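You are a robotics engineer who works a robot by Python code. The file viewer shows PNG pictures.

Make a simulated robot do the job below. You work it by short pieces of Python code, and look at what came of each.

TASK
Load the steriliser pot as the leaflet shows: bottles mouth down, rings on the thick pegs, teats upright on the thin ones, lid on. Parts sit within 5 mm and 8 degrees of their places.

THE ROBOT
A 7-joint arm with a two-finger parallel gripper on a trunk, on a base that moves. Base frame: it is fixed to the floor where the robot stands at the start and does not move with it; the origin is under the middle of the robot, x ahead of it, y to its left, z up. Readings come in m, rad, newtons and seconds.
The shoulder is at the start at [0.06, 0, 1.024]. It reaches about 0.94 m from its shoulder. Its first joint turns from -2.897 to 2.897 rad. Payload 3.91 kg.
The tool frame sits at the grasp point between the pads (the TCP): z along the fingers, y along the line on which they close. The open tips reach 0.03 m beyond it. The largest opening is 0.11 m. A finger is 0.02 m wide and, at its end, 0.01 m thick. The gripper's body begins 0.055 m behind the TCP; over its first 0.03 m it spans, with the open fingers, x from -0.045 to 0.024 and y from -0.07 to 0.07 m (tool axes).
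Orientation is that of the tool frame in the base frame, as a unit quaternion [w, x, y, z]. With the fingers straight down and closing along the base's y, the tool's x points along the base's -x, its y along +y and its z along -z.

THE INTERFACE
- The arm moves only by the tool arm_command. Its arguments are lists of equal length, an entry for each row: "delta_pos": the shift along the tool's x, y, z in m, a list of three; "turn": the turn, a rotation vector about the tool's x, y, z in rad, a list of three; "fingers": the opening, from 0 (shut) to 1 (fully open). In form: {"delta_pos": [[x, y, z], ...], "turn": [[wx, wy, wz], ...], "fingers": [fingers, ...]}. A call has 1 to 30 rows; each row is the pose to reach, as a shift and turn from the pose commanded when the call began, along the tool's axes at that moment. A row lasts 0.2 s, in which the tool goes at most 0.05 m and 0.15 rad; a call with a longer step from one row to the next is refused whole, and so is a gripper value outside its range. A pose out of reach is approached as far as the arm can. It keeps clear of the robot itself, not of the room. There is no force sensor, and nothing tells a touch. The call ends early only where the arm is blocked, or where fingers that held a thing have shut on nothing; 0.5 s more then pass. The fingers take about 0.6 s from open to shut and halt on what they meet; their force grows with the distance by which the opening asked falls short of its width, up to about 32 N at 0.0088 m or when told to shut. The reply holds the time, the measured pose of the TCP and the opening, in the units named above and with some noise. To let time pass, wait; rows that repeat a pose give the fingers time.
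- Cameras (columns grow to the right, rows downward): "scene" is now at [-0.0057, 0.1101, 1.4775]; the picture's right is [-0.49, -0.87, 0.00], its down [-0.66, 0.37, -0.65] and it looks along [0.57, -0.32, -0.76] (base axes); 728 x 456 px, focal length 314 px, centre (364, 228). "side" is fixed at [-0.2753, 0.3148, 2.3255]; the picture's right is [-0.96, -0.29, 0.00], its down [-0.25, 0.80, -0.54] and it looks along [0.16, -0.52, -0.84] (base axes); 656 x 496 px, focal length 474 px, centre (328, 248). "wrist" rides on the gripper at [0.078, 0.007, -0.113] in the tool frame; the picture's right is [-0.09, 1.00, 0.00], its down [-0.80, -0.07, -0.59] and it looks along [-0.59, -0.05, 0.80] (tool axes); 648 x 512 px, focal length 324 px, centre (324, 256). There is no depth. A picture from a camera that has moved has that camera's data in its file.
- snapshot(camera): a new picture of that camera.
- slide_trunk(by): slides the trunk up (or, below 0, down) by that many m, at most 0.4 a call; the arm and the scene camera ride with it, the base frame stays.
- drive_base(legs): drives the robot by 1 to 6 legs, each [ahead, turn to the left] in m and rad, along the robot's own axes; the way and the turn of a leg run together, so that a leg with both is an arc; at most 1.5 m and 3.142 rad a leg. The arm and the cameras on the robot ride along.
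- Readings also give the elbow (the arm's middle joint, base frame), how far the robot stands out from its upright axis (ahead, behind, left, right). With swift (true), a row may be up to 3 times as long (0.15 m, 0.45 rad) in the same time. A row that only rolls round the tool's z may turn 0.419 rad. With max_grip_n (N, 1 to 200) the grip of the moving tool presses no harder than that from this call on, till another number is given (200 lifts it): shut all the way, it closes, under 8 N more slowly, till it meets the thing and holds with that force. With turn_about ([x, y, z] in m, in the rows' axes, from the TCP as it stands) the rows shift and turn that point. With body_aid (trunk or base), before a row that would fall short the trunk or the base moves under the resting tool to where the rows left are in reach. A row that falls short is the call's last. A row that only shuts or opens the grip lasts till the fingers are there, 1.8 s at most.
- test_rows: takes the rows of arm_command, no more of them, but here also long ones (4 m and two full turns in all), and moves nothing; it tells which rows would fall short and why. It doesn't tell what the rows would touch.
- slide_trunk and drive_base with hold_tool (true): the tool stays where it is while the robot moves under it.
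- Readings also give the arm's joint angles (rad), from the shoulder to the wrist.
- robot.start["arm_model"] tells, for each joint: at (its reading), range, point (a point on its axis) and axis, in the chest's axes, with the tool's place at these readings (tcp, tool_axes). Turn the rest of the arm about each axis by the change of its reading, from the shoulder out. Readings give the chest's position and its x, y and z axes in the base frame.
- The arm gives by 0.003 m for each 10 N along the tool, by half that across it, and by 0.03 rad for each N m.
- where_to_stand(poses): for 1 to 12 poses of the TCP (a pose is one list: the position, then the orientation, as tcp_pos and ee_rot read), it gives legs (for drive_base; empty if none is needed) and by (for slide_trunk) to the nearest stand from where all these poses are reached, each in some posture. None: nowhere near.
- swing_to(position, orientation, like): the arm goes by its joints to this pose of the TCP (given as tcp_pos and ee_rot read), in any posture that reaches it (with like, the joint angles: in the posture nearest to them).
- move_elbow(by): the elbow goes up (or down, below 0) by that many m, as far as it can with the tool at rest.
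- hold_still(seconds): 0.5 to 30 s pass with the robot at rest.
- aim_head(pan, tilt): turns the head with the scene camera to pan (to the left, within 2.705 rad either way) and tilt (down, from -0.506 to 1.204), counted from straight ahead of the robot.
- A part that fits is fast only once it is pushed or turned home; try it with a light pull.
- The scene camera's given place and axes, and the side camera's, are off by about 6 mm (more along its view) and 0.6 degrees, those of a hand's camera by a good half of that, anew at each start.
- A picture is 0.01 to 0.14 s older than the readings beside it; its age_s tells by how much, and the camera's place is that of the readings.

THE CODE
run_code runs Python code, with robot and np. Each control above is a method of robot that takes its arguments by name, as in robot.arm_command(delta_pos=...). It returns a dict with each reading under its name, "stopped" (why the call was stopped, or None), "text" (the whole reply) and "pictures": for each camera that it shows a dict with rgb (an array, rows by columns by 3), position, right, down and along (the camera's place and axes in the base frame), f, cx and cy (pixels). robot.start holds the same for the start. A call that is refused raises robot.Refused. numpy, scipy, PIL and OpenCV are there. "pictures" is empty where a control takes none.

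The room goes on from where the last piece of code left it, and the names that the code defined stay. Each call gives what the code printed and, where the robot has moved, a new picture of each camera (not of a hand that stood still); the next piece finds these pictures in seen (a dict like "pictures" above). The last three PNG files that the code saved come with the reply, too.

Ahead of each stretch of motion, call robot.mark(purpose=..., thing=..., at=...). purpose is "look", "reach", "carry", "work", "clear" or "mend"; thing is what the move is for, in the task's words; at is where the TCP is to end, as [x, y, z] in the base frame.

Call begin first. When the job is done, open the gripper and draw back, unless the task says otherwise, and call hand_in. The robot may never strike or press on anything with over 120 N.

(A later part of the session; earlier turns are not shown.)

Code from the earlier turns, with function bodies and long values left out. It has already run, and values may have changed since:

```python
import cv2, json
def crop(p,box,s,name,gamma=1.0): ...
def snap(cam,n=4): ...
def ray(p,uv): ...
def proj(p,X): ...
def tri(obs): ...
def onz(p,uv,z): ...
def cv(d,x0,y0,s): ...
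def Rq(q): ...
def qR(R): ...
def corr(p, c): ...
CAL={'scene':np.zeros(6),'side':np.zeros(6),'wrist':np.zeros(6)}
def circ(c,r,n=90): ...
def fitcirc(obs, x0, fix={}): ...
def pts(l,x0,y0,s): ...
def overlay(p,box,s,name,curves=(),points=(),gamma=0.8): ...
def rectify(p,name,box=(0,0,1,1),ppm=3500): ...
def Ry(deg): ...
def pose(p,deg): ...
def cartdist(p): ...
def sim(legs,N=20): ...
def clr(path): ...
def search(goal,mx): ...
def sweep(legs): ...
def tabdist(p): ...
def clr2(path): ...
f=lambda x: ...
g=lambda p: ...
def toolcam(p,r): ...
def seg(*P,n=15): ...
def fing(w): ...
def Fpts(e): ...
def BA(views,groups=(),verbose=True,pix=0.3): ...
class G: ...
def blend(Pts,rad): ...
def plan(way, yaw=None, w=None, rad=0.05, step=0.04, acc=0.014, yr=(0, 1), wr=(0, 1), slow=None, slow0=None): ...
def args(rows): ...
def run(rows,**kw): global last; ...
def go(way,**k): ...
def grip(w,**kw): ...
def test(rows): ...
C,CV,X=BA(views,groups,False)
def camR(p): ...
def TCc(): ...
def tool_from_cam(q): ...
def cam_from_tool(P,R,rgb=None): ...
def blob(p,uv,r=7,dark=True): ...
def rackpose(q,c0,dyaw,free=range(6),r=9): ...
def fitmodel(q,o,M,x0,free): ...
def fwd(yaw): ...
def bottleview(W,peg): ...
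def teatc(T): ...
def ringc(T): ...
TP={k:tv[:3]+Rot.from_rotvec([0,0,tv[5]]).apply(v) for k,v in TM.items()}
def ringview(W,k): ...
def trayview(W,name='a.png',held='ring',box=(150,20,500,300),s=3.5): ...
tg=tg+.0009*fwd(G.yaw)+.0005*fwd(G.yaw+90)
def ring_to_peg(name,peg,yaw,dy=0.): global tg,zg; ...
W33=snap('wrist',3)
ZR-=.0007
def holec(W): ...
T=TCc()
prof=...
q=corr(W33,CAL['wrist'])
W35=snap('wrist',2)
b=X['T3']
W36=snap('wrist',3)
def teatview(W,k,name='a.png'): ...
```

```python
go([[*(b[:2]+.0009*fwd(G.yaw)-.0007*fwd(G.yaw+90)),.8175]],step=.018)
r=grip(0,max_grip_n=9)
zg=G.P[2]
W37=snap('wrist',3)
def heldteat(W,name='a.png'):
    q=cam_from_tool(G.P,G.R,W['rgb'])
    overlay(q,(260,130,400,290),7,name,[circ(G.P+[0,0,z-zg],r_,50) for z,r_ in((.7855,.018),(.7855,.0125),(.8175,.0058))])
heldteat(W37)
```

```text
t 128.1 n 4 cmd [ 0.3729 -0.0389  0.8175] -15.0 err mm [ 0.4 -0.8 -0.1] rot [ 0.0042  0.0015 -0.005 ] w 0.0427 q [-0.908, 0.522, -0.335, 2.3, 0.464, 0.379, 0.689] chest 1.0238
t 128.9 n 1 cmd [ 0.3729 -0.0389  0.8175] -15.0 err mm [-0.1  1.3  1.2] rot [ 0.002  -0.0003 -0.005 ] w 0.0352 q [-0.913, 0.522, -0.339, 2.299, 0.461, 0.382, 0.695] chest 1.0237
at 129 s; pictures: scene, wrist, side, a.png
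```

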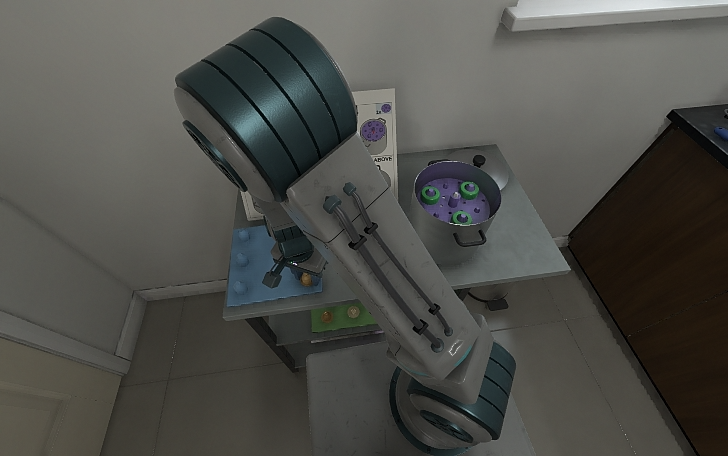

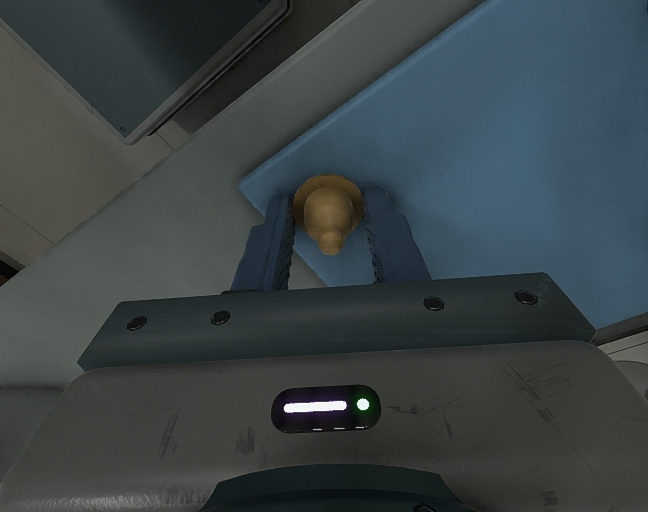

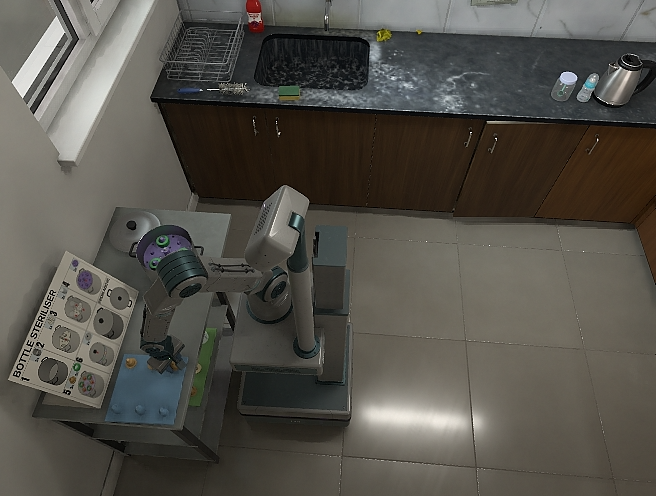

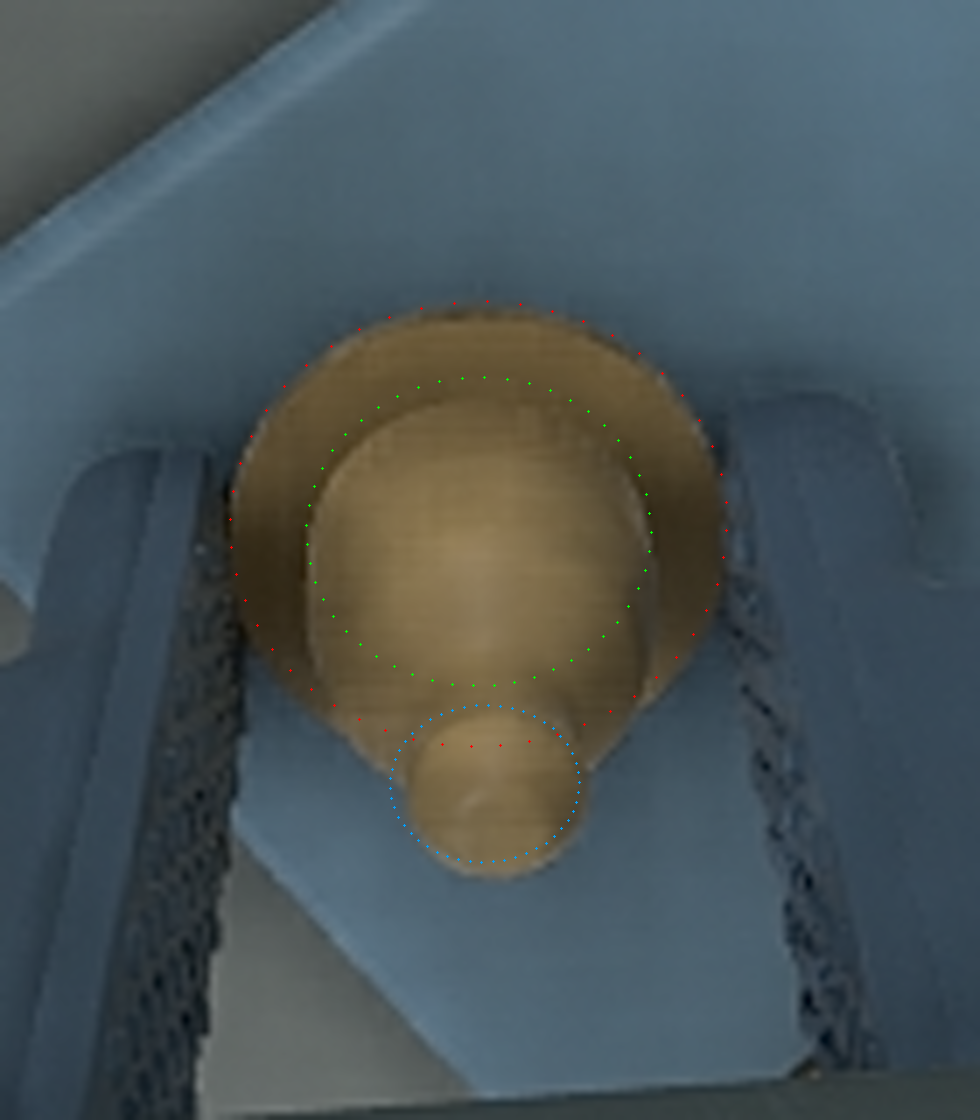

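```python
robot.mark(purpose='mend',thing='first teat',at=[G.P[0],G.P[1],.8215])
grip(.041)
go([[G.P[0],G.P[1],.8215]])
r=grip(0)
zg=G.P[2]
W37=snap('wrist',3);heldteat(W37)
```

```text
t 129.5 n 1 cmd [ 0.3729 -0.0389  0.8175] -15.0 err mm [-0.2  1.5  1.2] rot [ 0.002  -0.0003 -0.005 ] w 0.0413 q [-0.915, 0.524, -0.339, 2.299, 0.461, 0.382, 0.696] chest 1.0237
t 130.1 n 1 cmd [ 0.3729 -0.0389  0.8215] -15.0 err mm [-0.8  0.2  0.3] rot [ 0.002  -0.0003 -0.005 ] w 0.0412 q [-0.922, 0.513, -0.347, 2.299, 0.454, 0.393, 0.703] chest 1.0237
t 131.9 n 1 cmd [ 0.3729 -0.0389  0.8215] -15.0 err mm [ 0.4  0.  -0.2] rot [ 0.002  -0.0003 -0.005 ] w 0.0234 q [-0.918, 0.513, -0.347, 2.299, 0.454, 0.391, 0.7] chest 1.0237
at 132 s; pictures: scene, wrist, side, a.png
```

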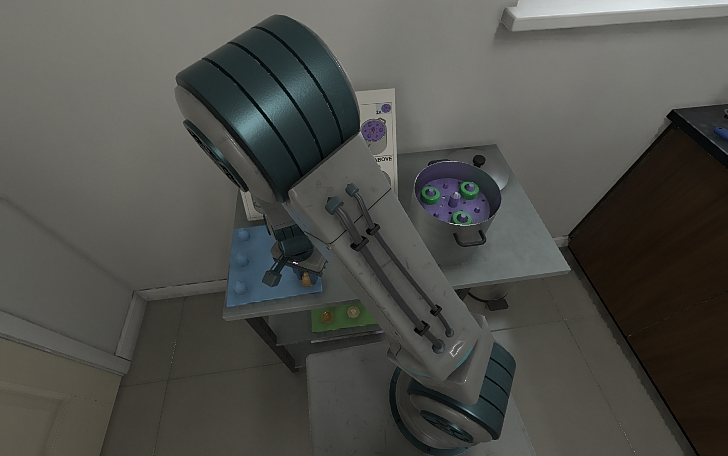

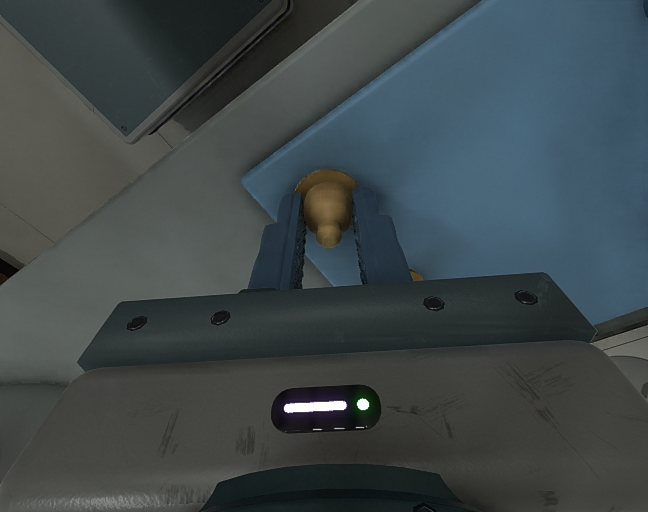

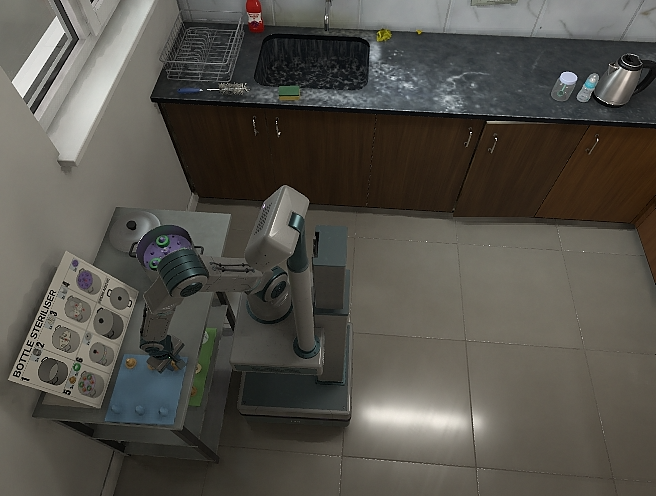

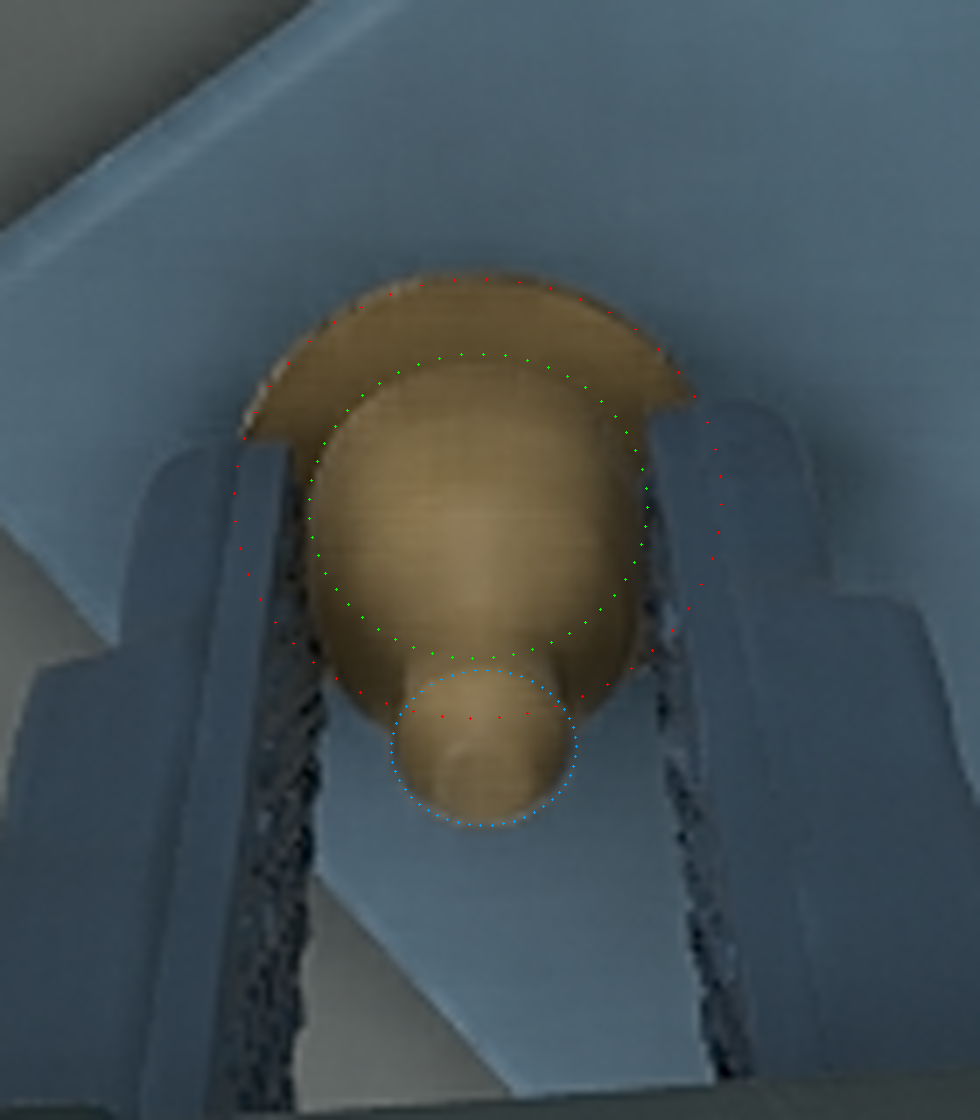

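```python
ZN=zg+.117
tg=TP['N2'][:2]+[-.0004,-.0009]
robot.mark(purpose='carry',thing='first teat',at=[*tg,ZN])
go([[G.P[0],G.P[1],1.03],[*tg,1.06],[*tg,1.005]],yaw=-46.8,rad=[.14,.05],step=.04,acc=.012,slow0=(.008,.008),yr=(.12,.88))
W38=snap('wrist',3);trayview(W38,held='teat');heldteat(W38,'b.png')
```

```text
t 135.8 n 17 cmd [ 0.4975 -0.3288  1.005 ] -46.8 err mm [-0.6 -0.3  1. ] rot [-0.0026 -0.001  -0.0014] w 0.0234 q [-0.721, 0.154, -1.068, 2.168, 0.168, 0.904, 0.616] chest 1.024
at 136 s; pictures: scene, wrist, side, a.png, b.png
```

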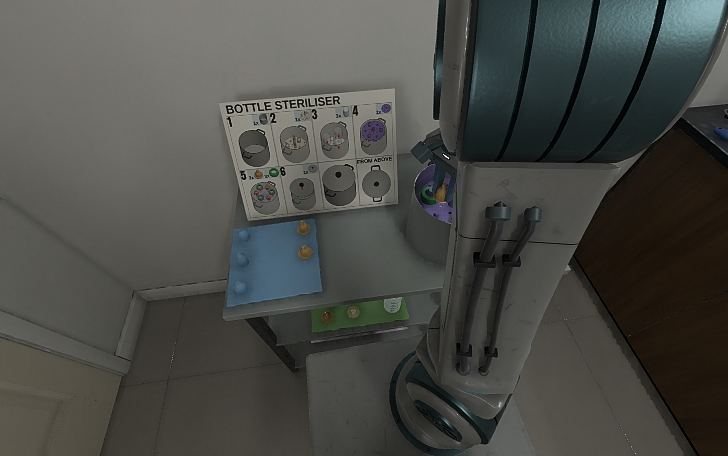

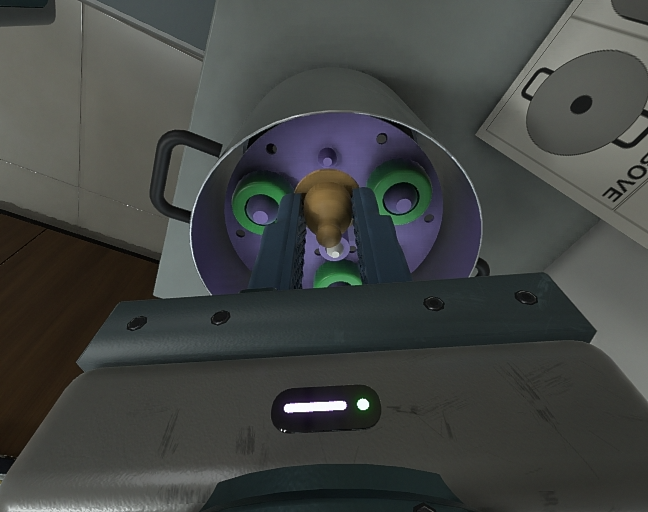

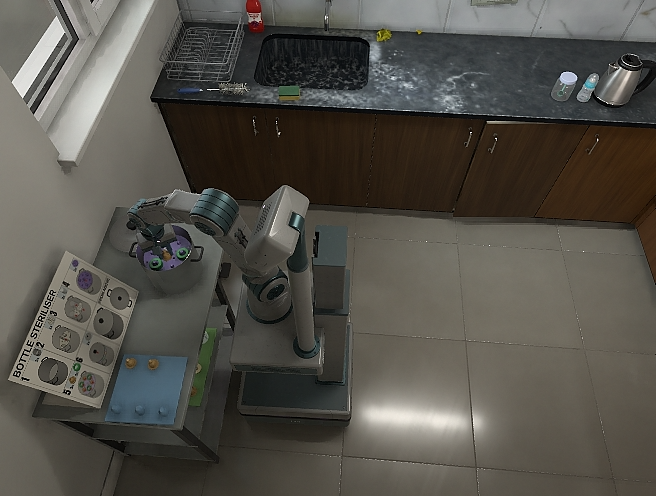

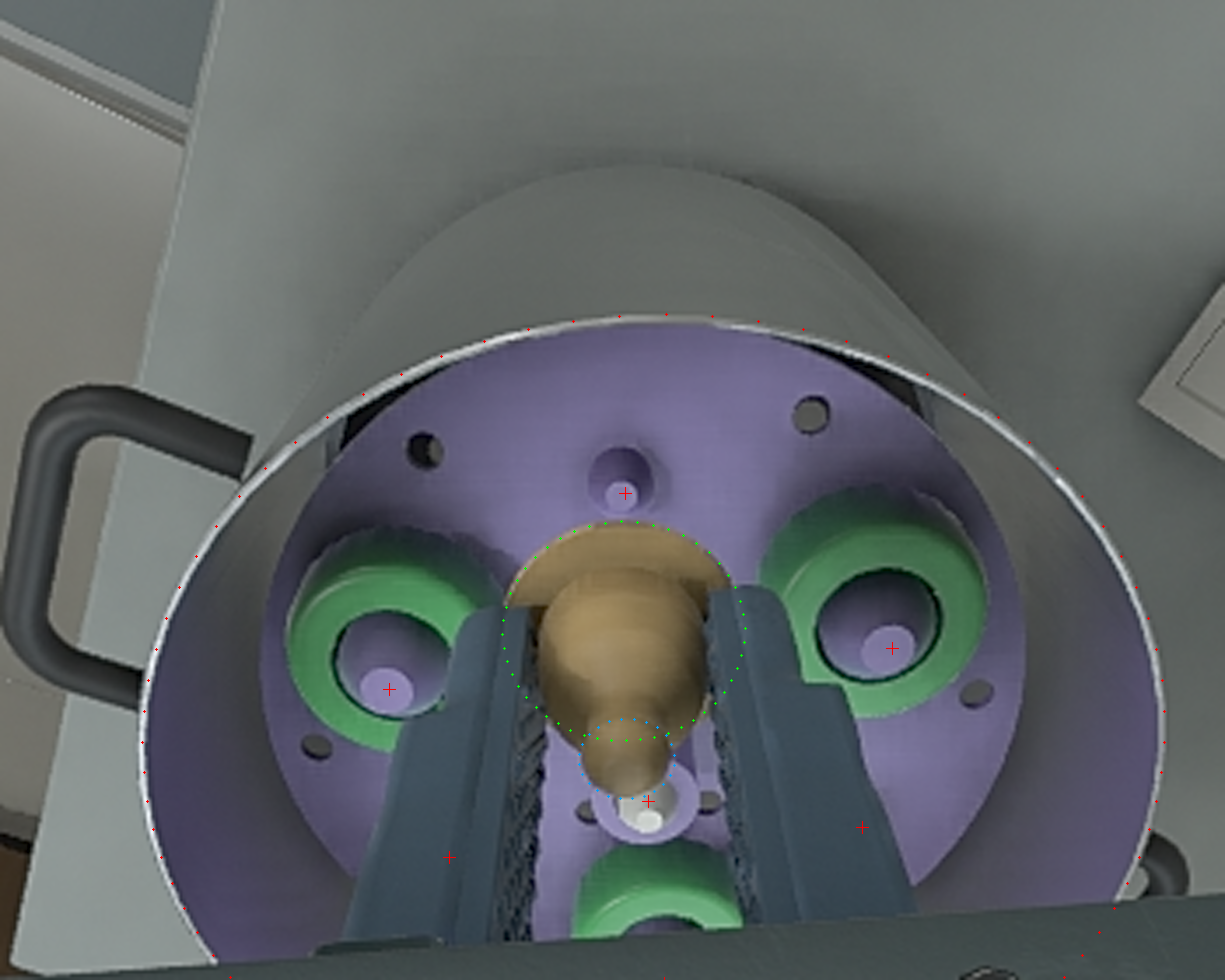

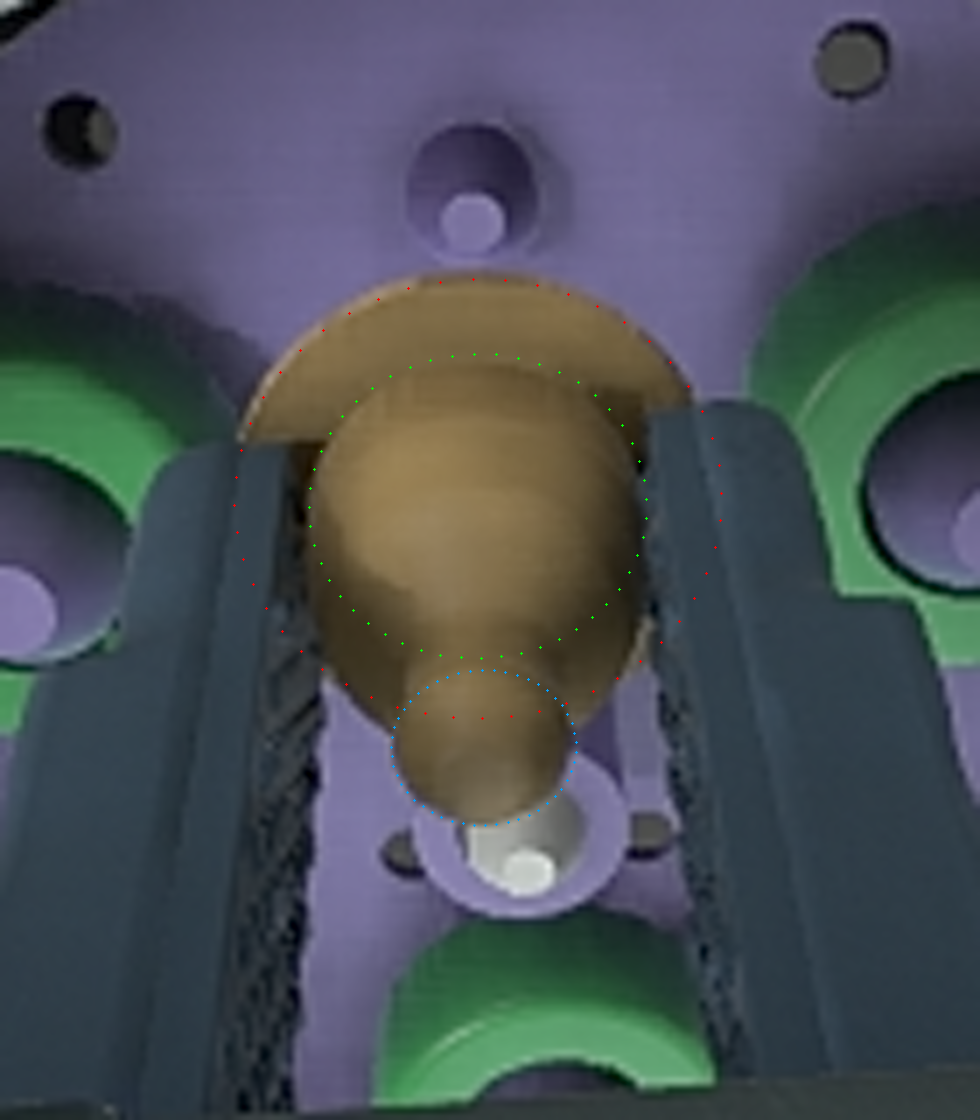

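```python
tg=tg+.0003*fwd(G.yaw)+.0002*fwd(G.yaw+90)
go([[*tg,ZN]],step=.02,slow=(.02,.006))
W39=snap('wrist',3);trayview(W39,held='teat');heldteat(W39,'b.png')
```

```text
t 137.4 n 7 cmd [ 0.4978 -0.3289  0.9385] -46.8 err mm [-0.3 -0.5  0.3] rot [-0.0045 -0.0002 -0.0014] w 0.0234 q [-0.56, 0.314, -0.942, 2.25, 0.377, 0.738, 0.421] chest 1.024
at 137 s; pictures: scene, wrist, side, a.png, b.png
```

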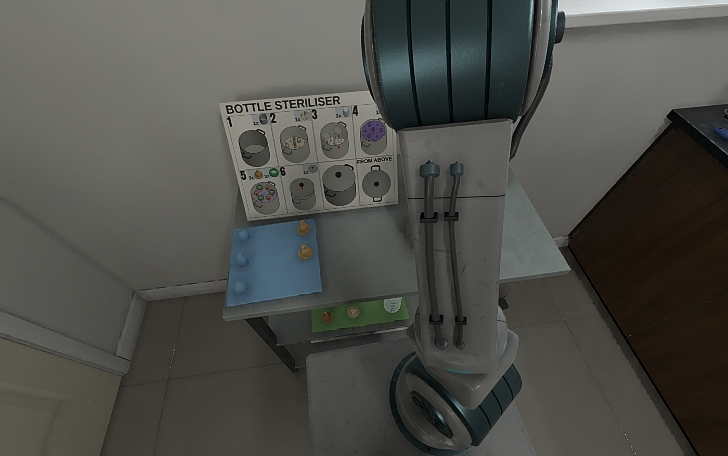

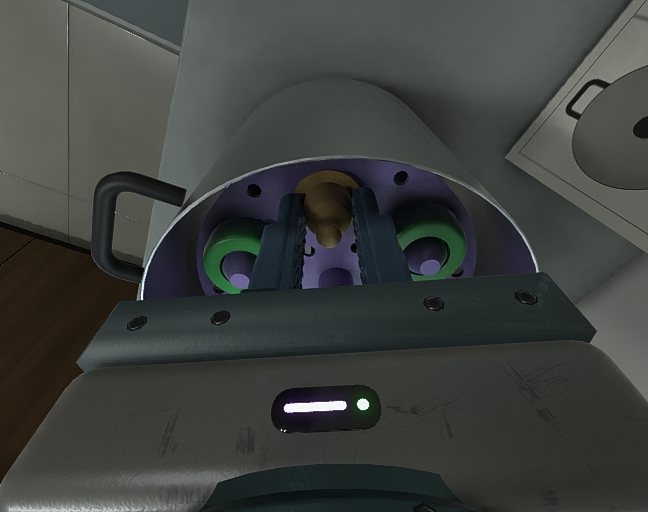

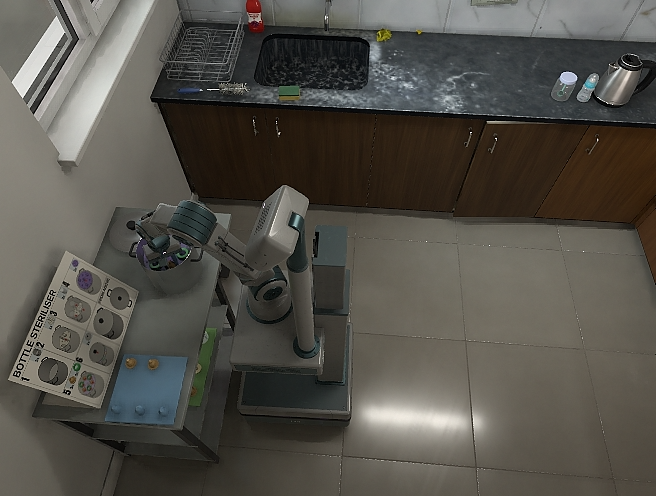

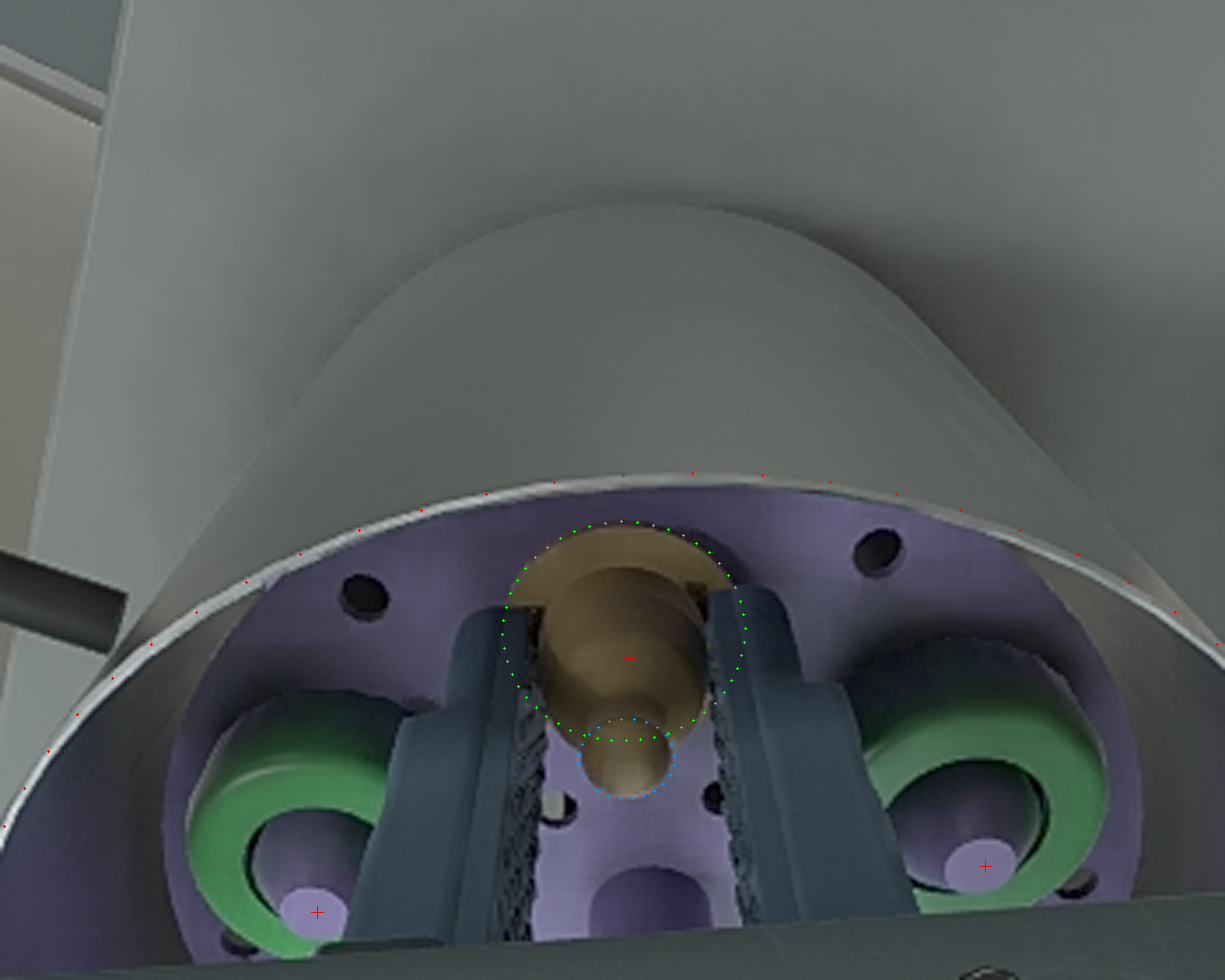

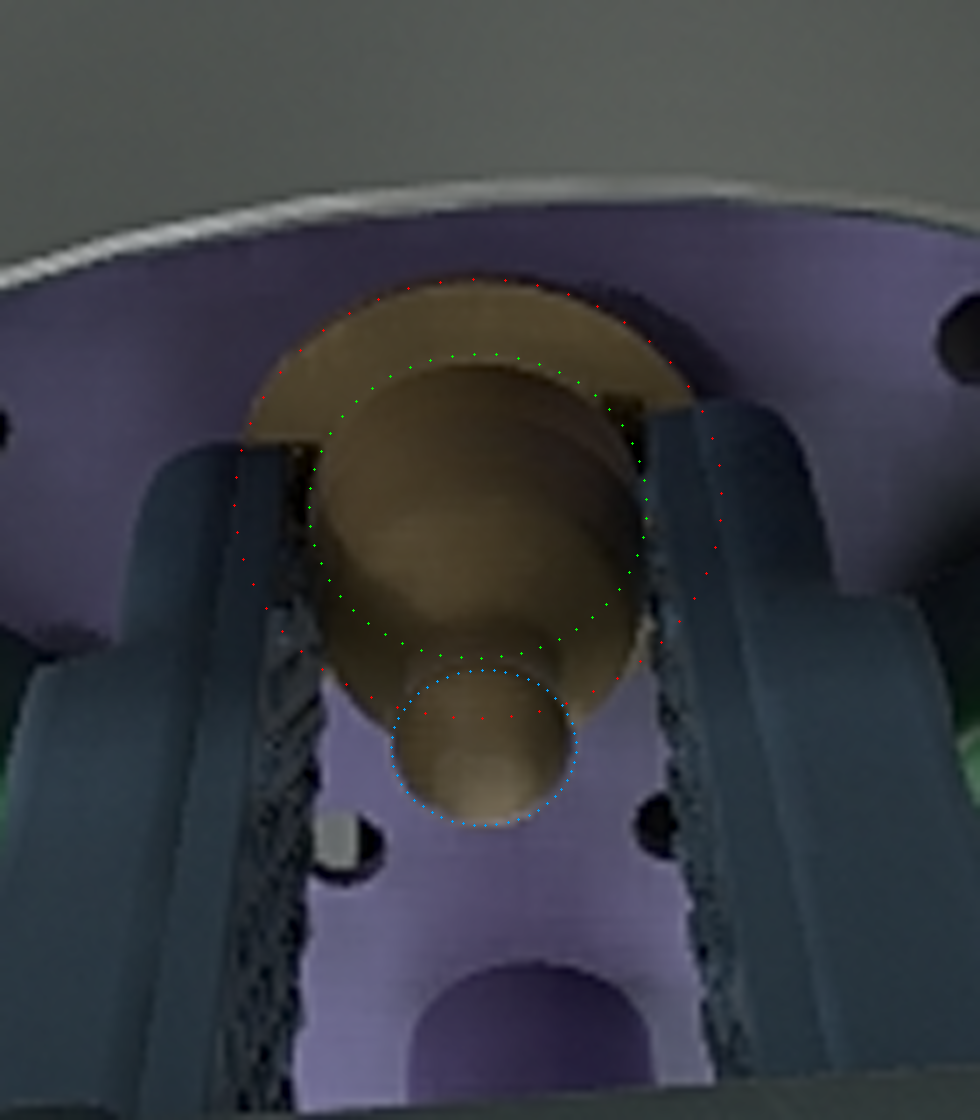

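```python
robot.mark(purpose='clear',thing='first teat',at=[*tg,1.0])
grip(.033)
W40=snap('wrist',2);heldteat(W40,'b.png')
b=X['T2']
robot.mark(purpose='reach',thing='second teat',at=[b[0],b[1],.8215])
go([[G.P[0],G.P[1],1.035],[b[0],b[1],.995],[b[0],b[1],.868]],yaw=5,w=.040,rad=[.045,.09],wr=(.25,.7),yr=(.18,.92),step=.045)
W41=snap('wrist',3);teatview(W41,'T2')
```

```text
t 138.0 n 1 cmd [ 0.4978 -0.3289  0.9385] -46.8 err mm [-0.5 -0.4  0.5] rot [-0.0045 -0.0002 -0.0014] w 0.0329 q [-0.56, 0.314, -0.944, 2.25, 0.377, 0.738, 0.421] chest 1.024
t 141.3 n 14 cmd [ 0.4449 -0.0196  0.868 ] 5.0 err mm [ 0.4  0.5 -0.3] rot [-0.0022  0.0039 -0.0032] w 0.0386 q [-0.939, 0.534, -0.513, 2.079, 0.438, 0.635, 0.288] chest 1.024
at 141 s; pictures: scene, wrist, side, b.png, a.png
```

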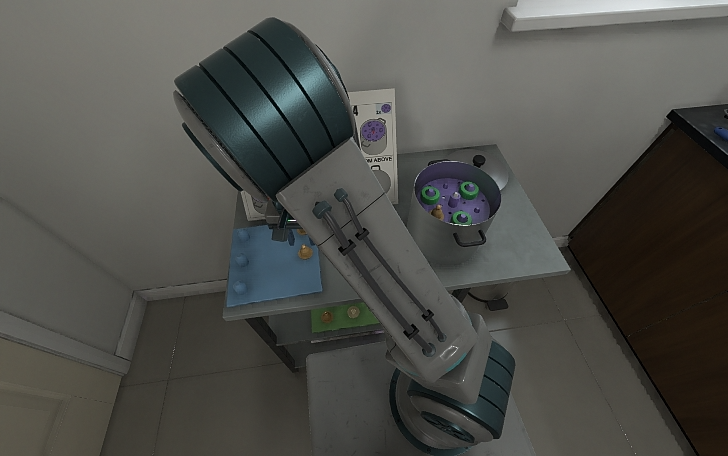

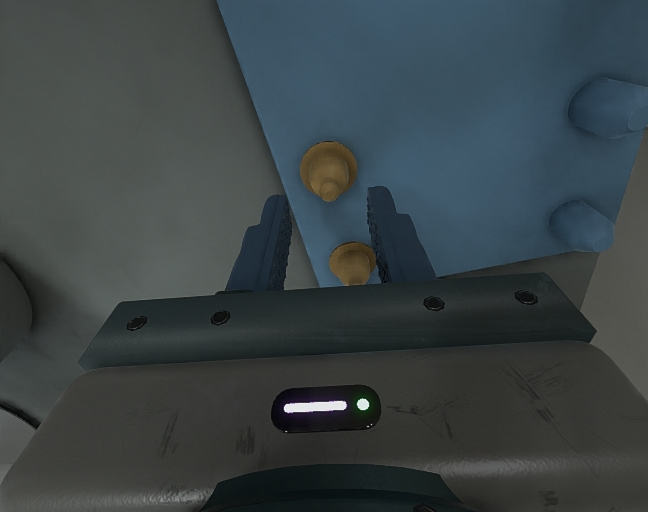

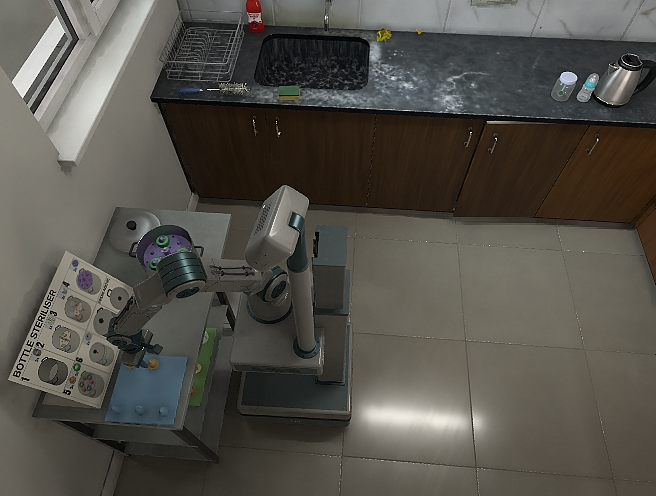

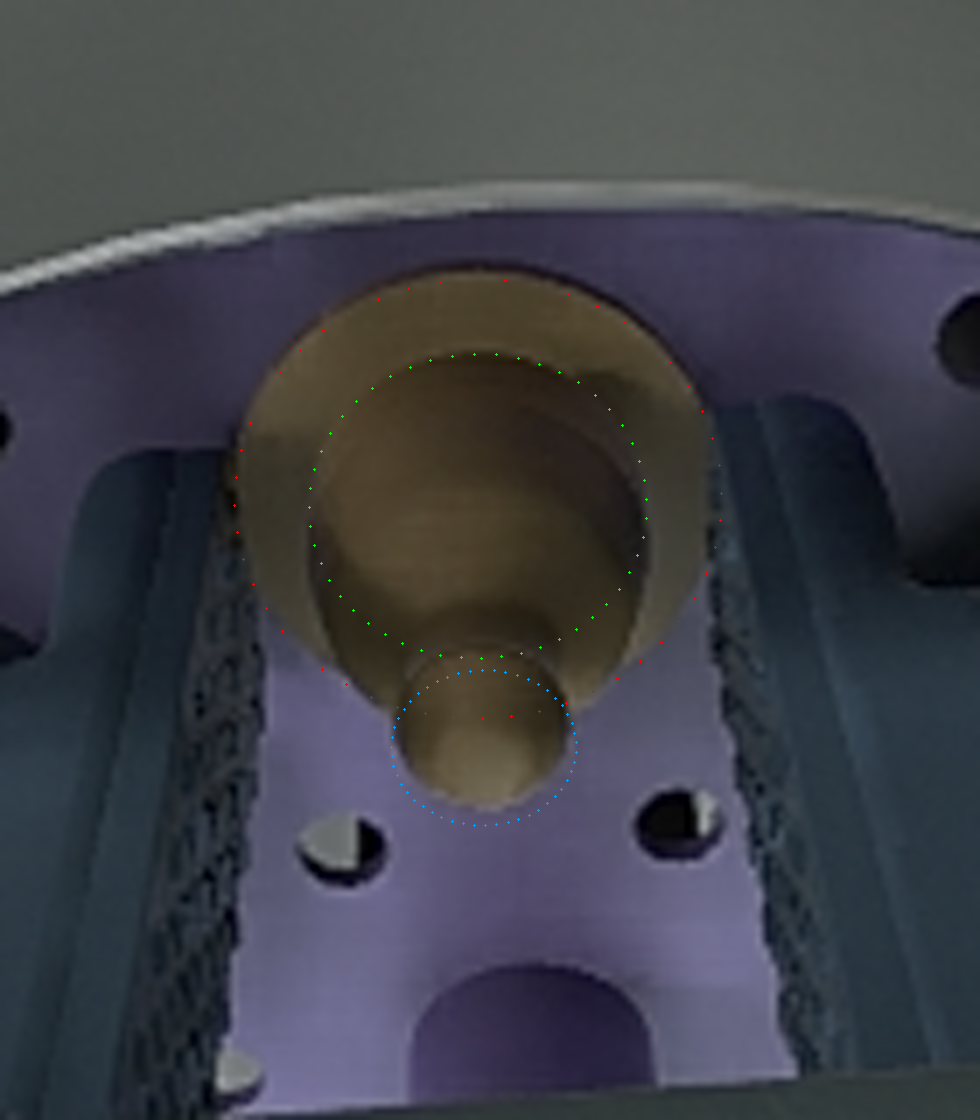

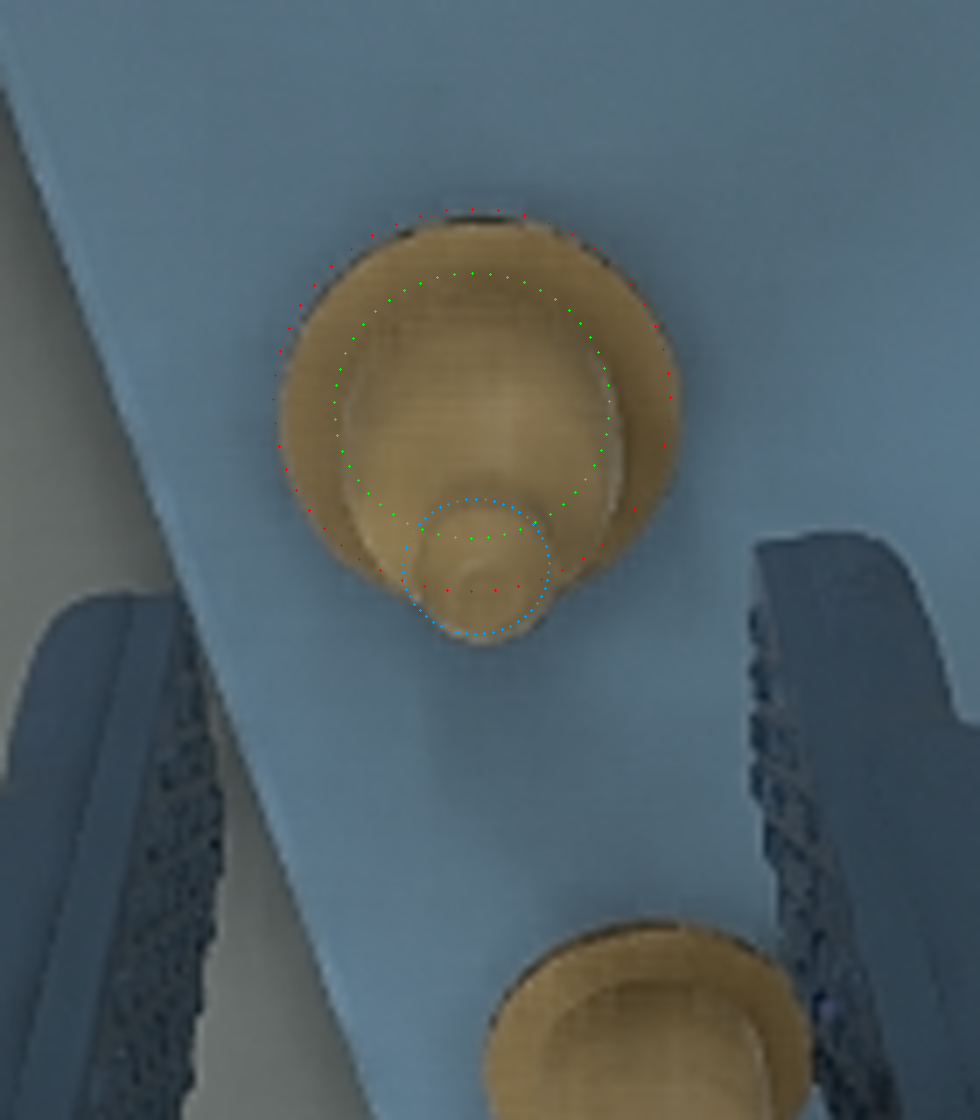

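```python
go([[*(b[:2]+.0004*fwd(G.yaw)+.0006*fwd(G.yaw+90)),.8215]],step=.018)
r=grip(0)
zg=G.P[2];ZN=zg+.1158
W42=snap('wrist',3);heldteat(W42)
```

```text
t 142.4 n 4 cmd [ 0.4453 -0.019   0.8215] 5.0 err mm [-0.3 -0.7 -2.7] rot [-0.0022  0.0039 -0.0032] w 0.0386 q [-0.888, 0.632, -0.452, 2.089, 0.532, 0.536, 0.208] chest 1.024
t 143.8 n 1 cmd [ 0.4453 -0.019   0.8215] 5.0 err mm [ 0.4  0.4 -2. ] rot [-0.0042  0.0038 -0.0032] w 0.0237 q [-0.892, 0.632, -0.454, 2.087, 0.531, 0.538, 0.211] chest 1.024
at 144 s; pictures: scene, wrist, side, a.png
```

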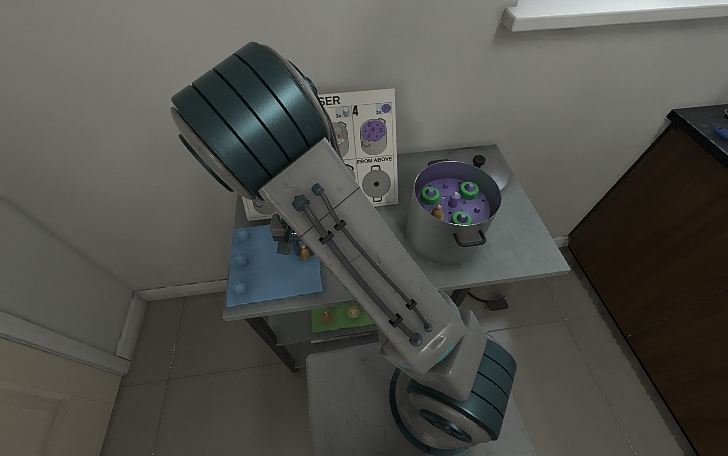

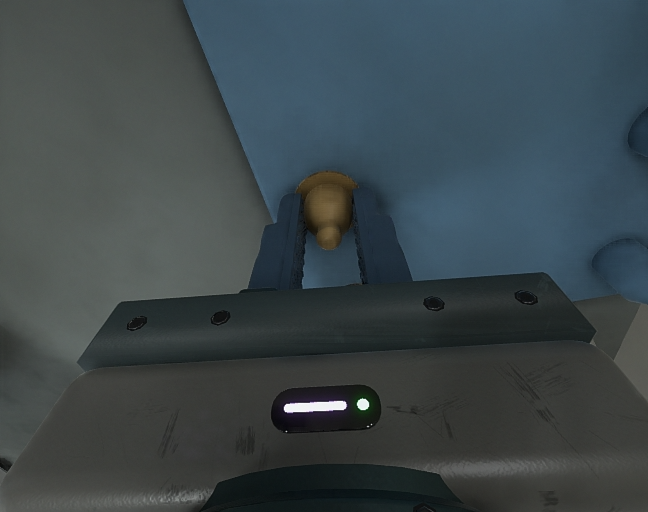

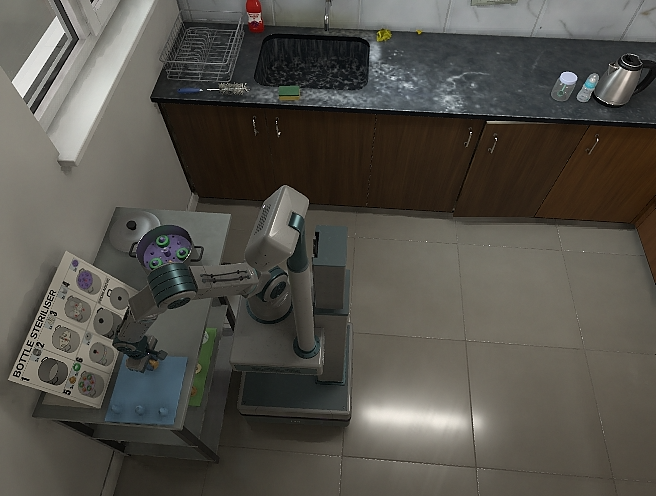

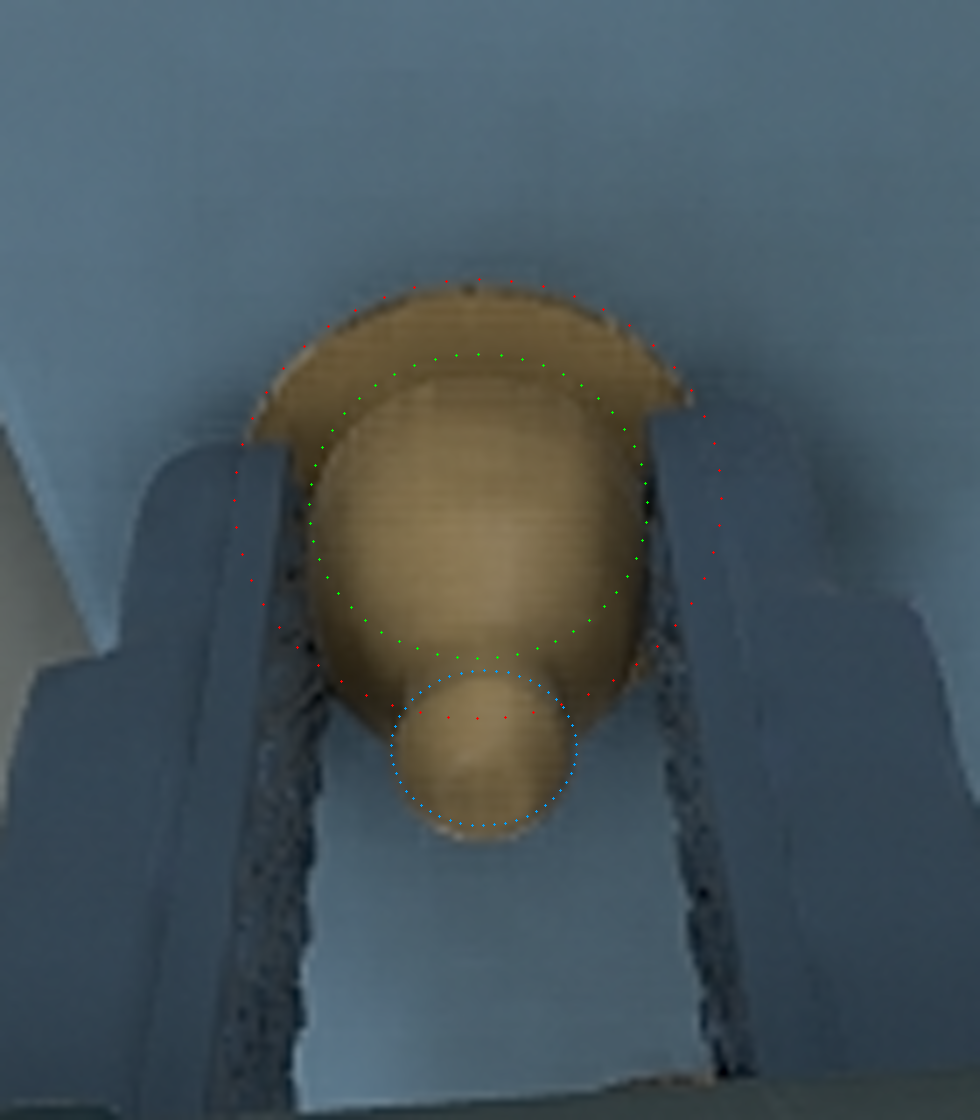

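```python
tg=TP['N3'][:2]+[-.0004,-.0006]
robot.mark(purpose='carry',thing='second teat',at=[*tg,ZN-.001])
go([[G.P[0],G.P[1],1.03],[*tg,1.055],[*tg,ZN-.001]],yaw=13.2,rad=[.14,.055],step=.04,acc=.012,slow0=(.008,.008),slow=(.035,.007),yr=(.12,.75))
W43=snap('wrist',3);trayview(W43,held='teat');heldteat(W43,'b.png')
```

```text
t 148.7 n 23 cmd [ 0.5903 -0.3566  0.9363] 13.2 err mm [1.1 0.1 0.2] rot [-0.0005  0.004  -0.0018] w 0.0236 q [-0.271, 0.511, -0.759, 1.943, 0.454, 0.869, -0.71] chest 1.0242
at 149 s; pictures: scene, wrist, side, a.png, b.png
```

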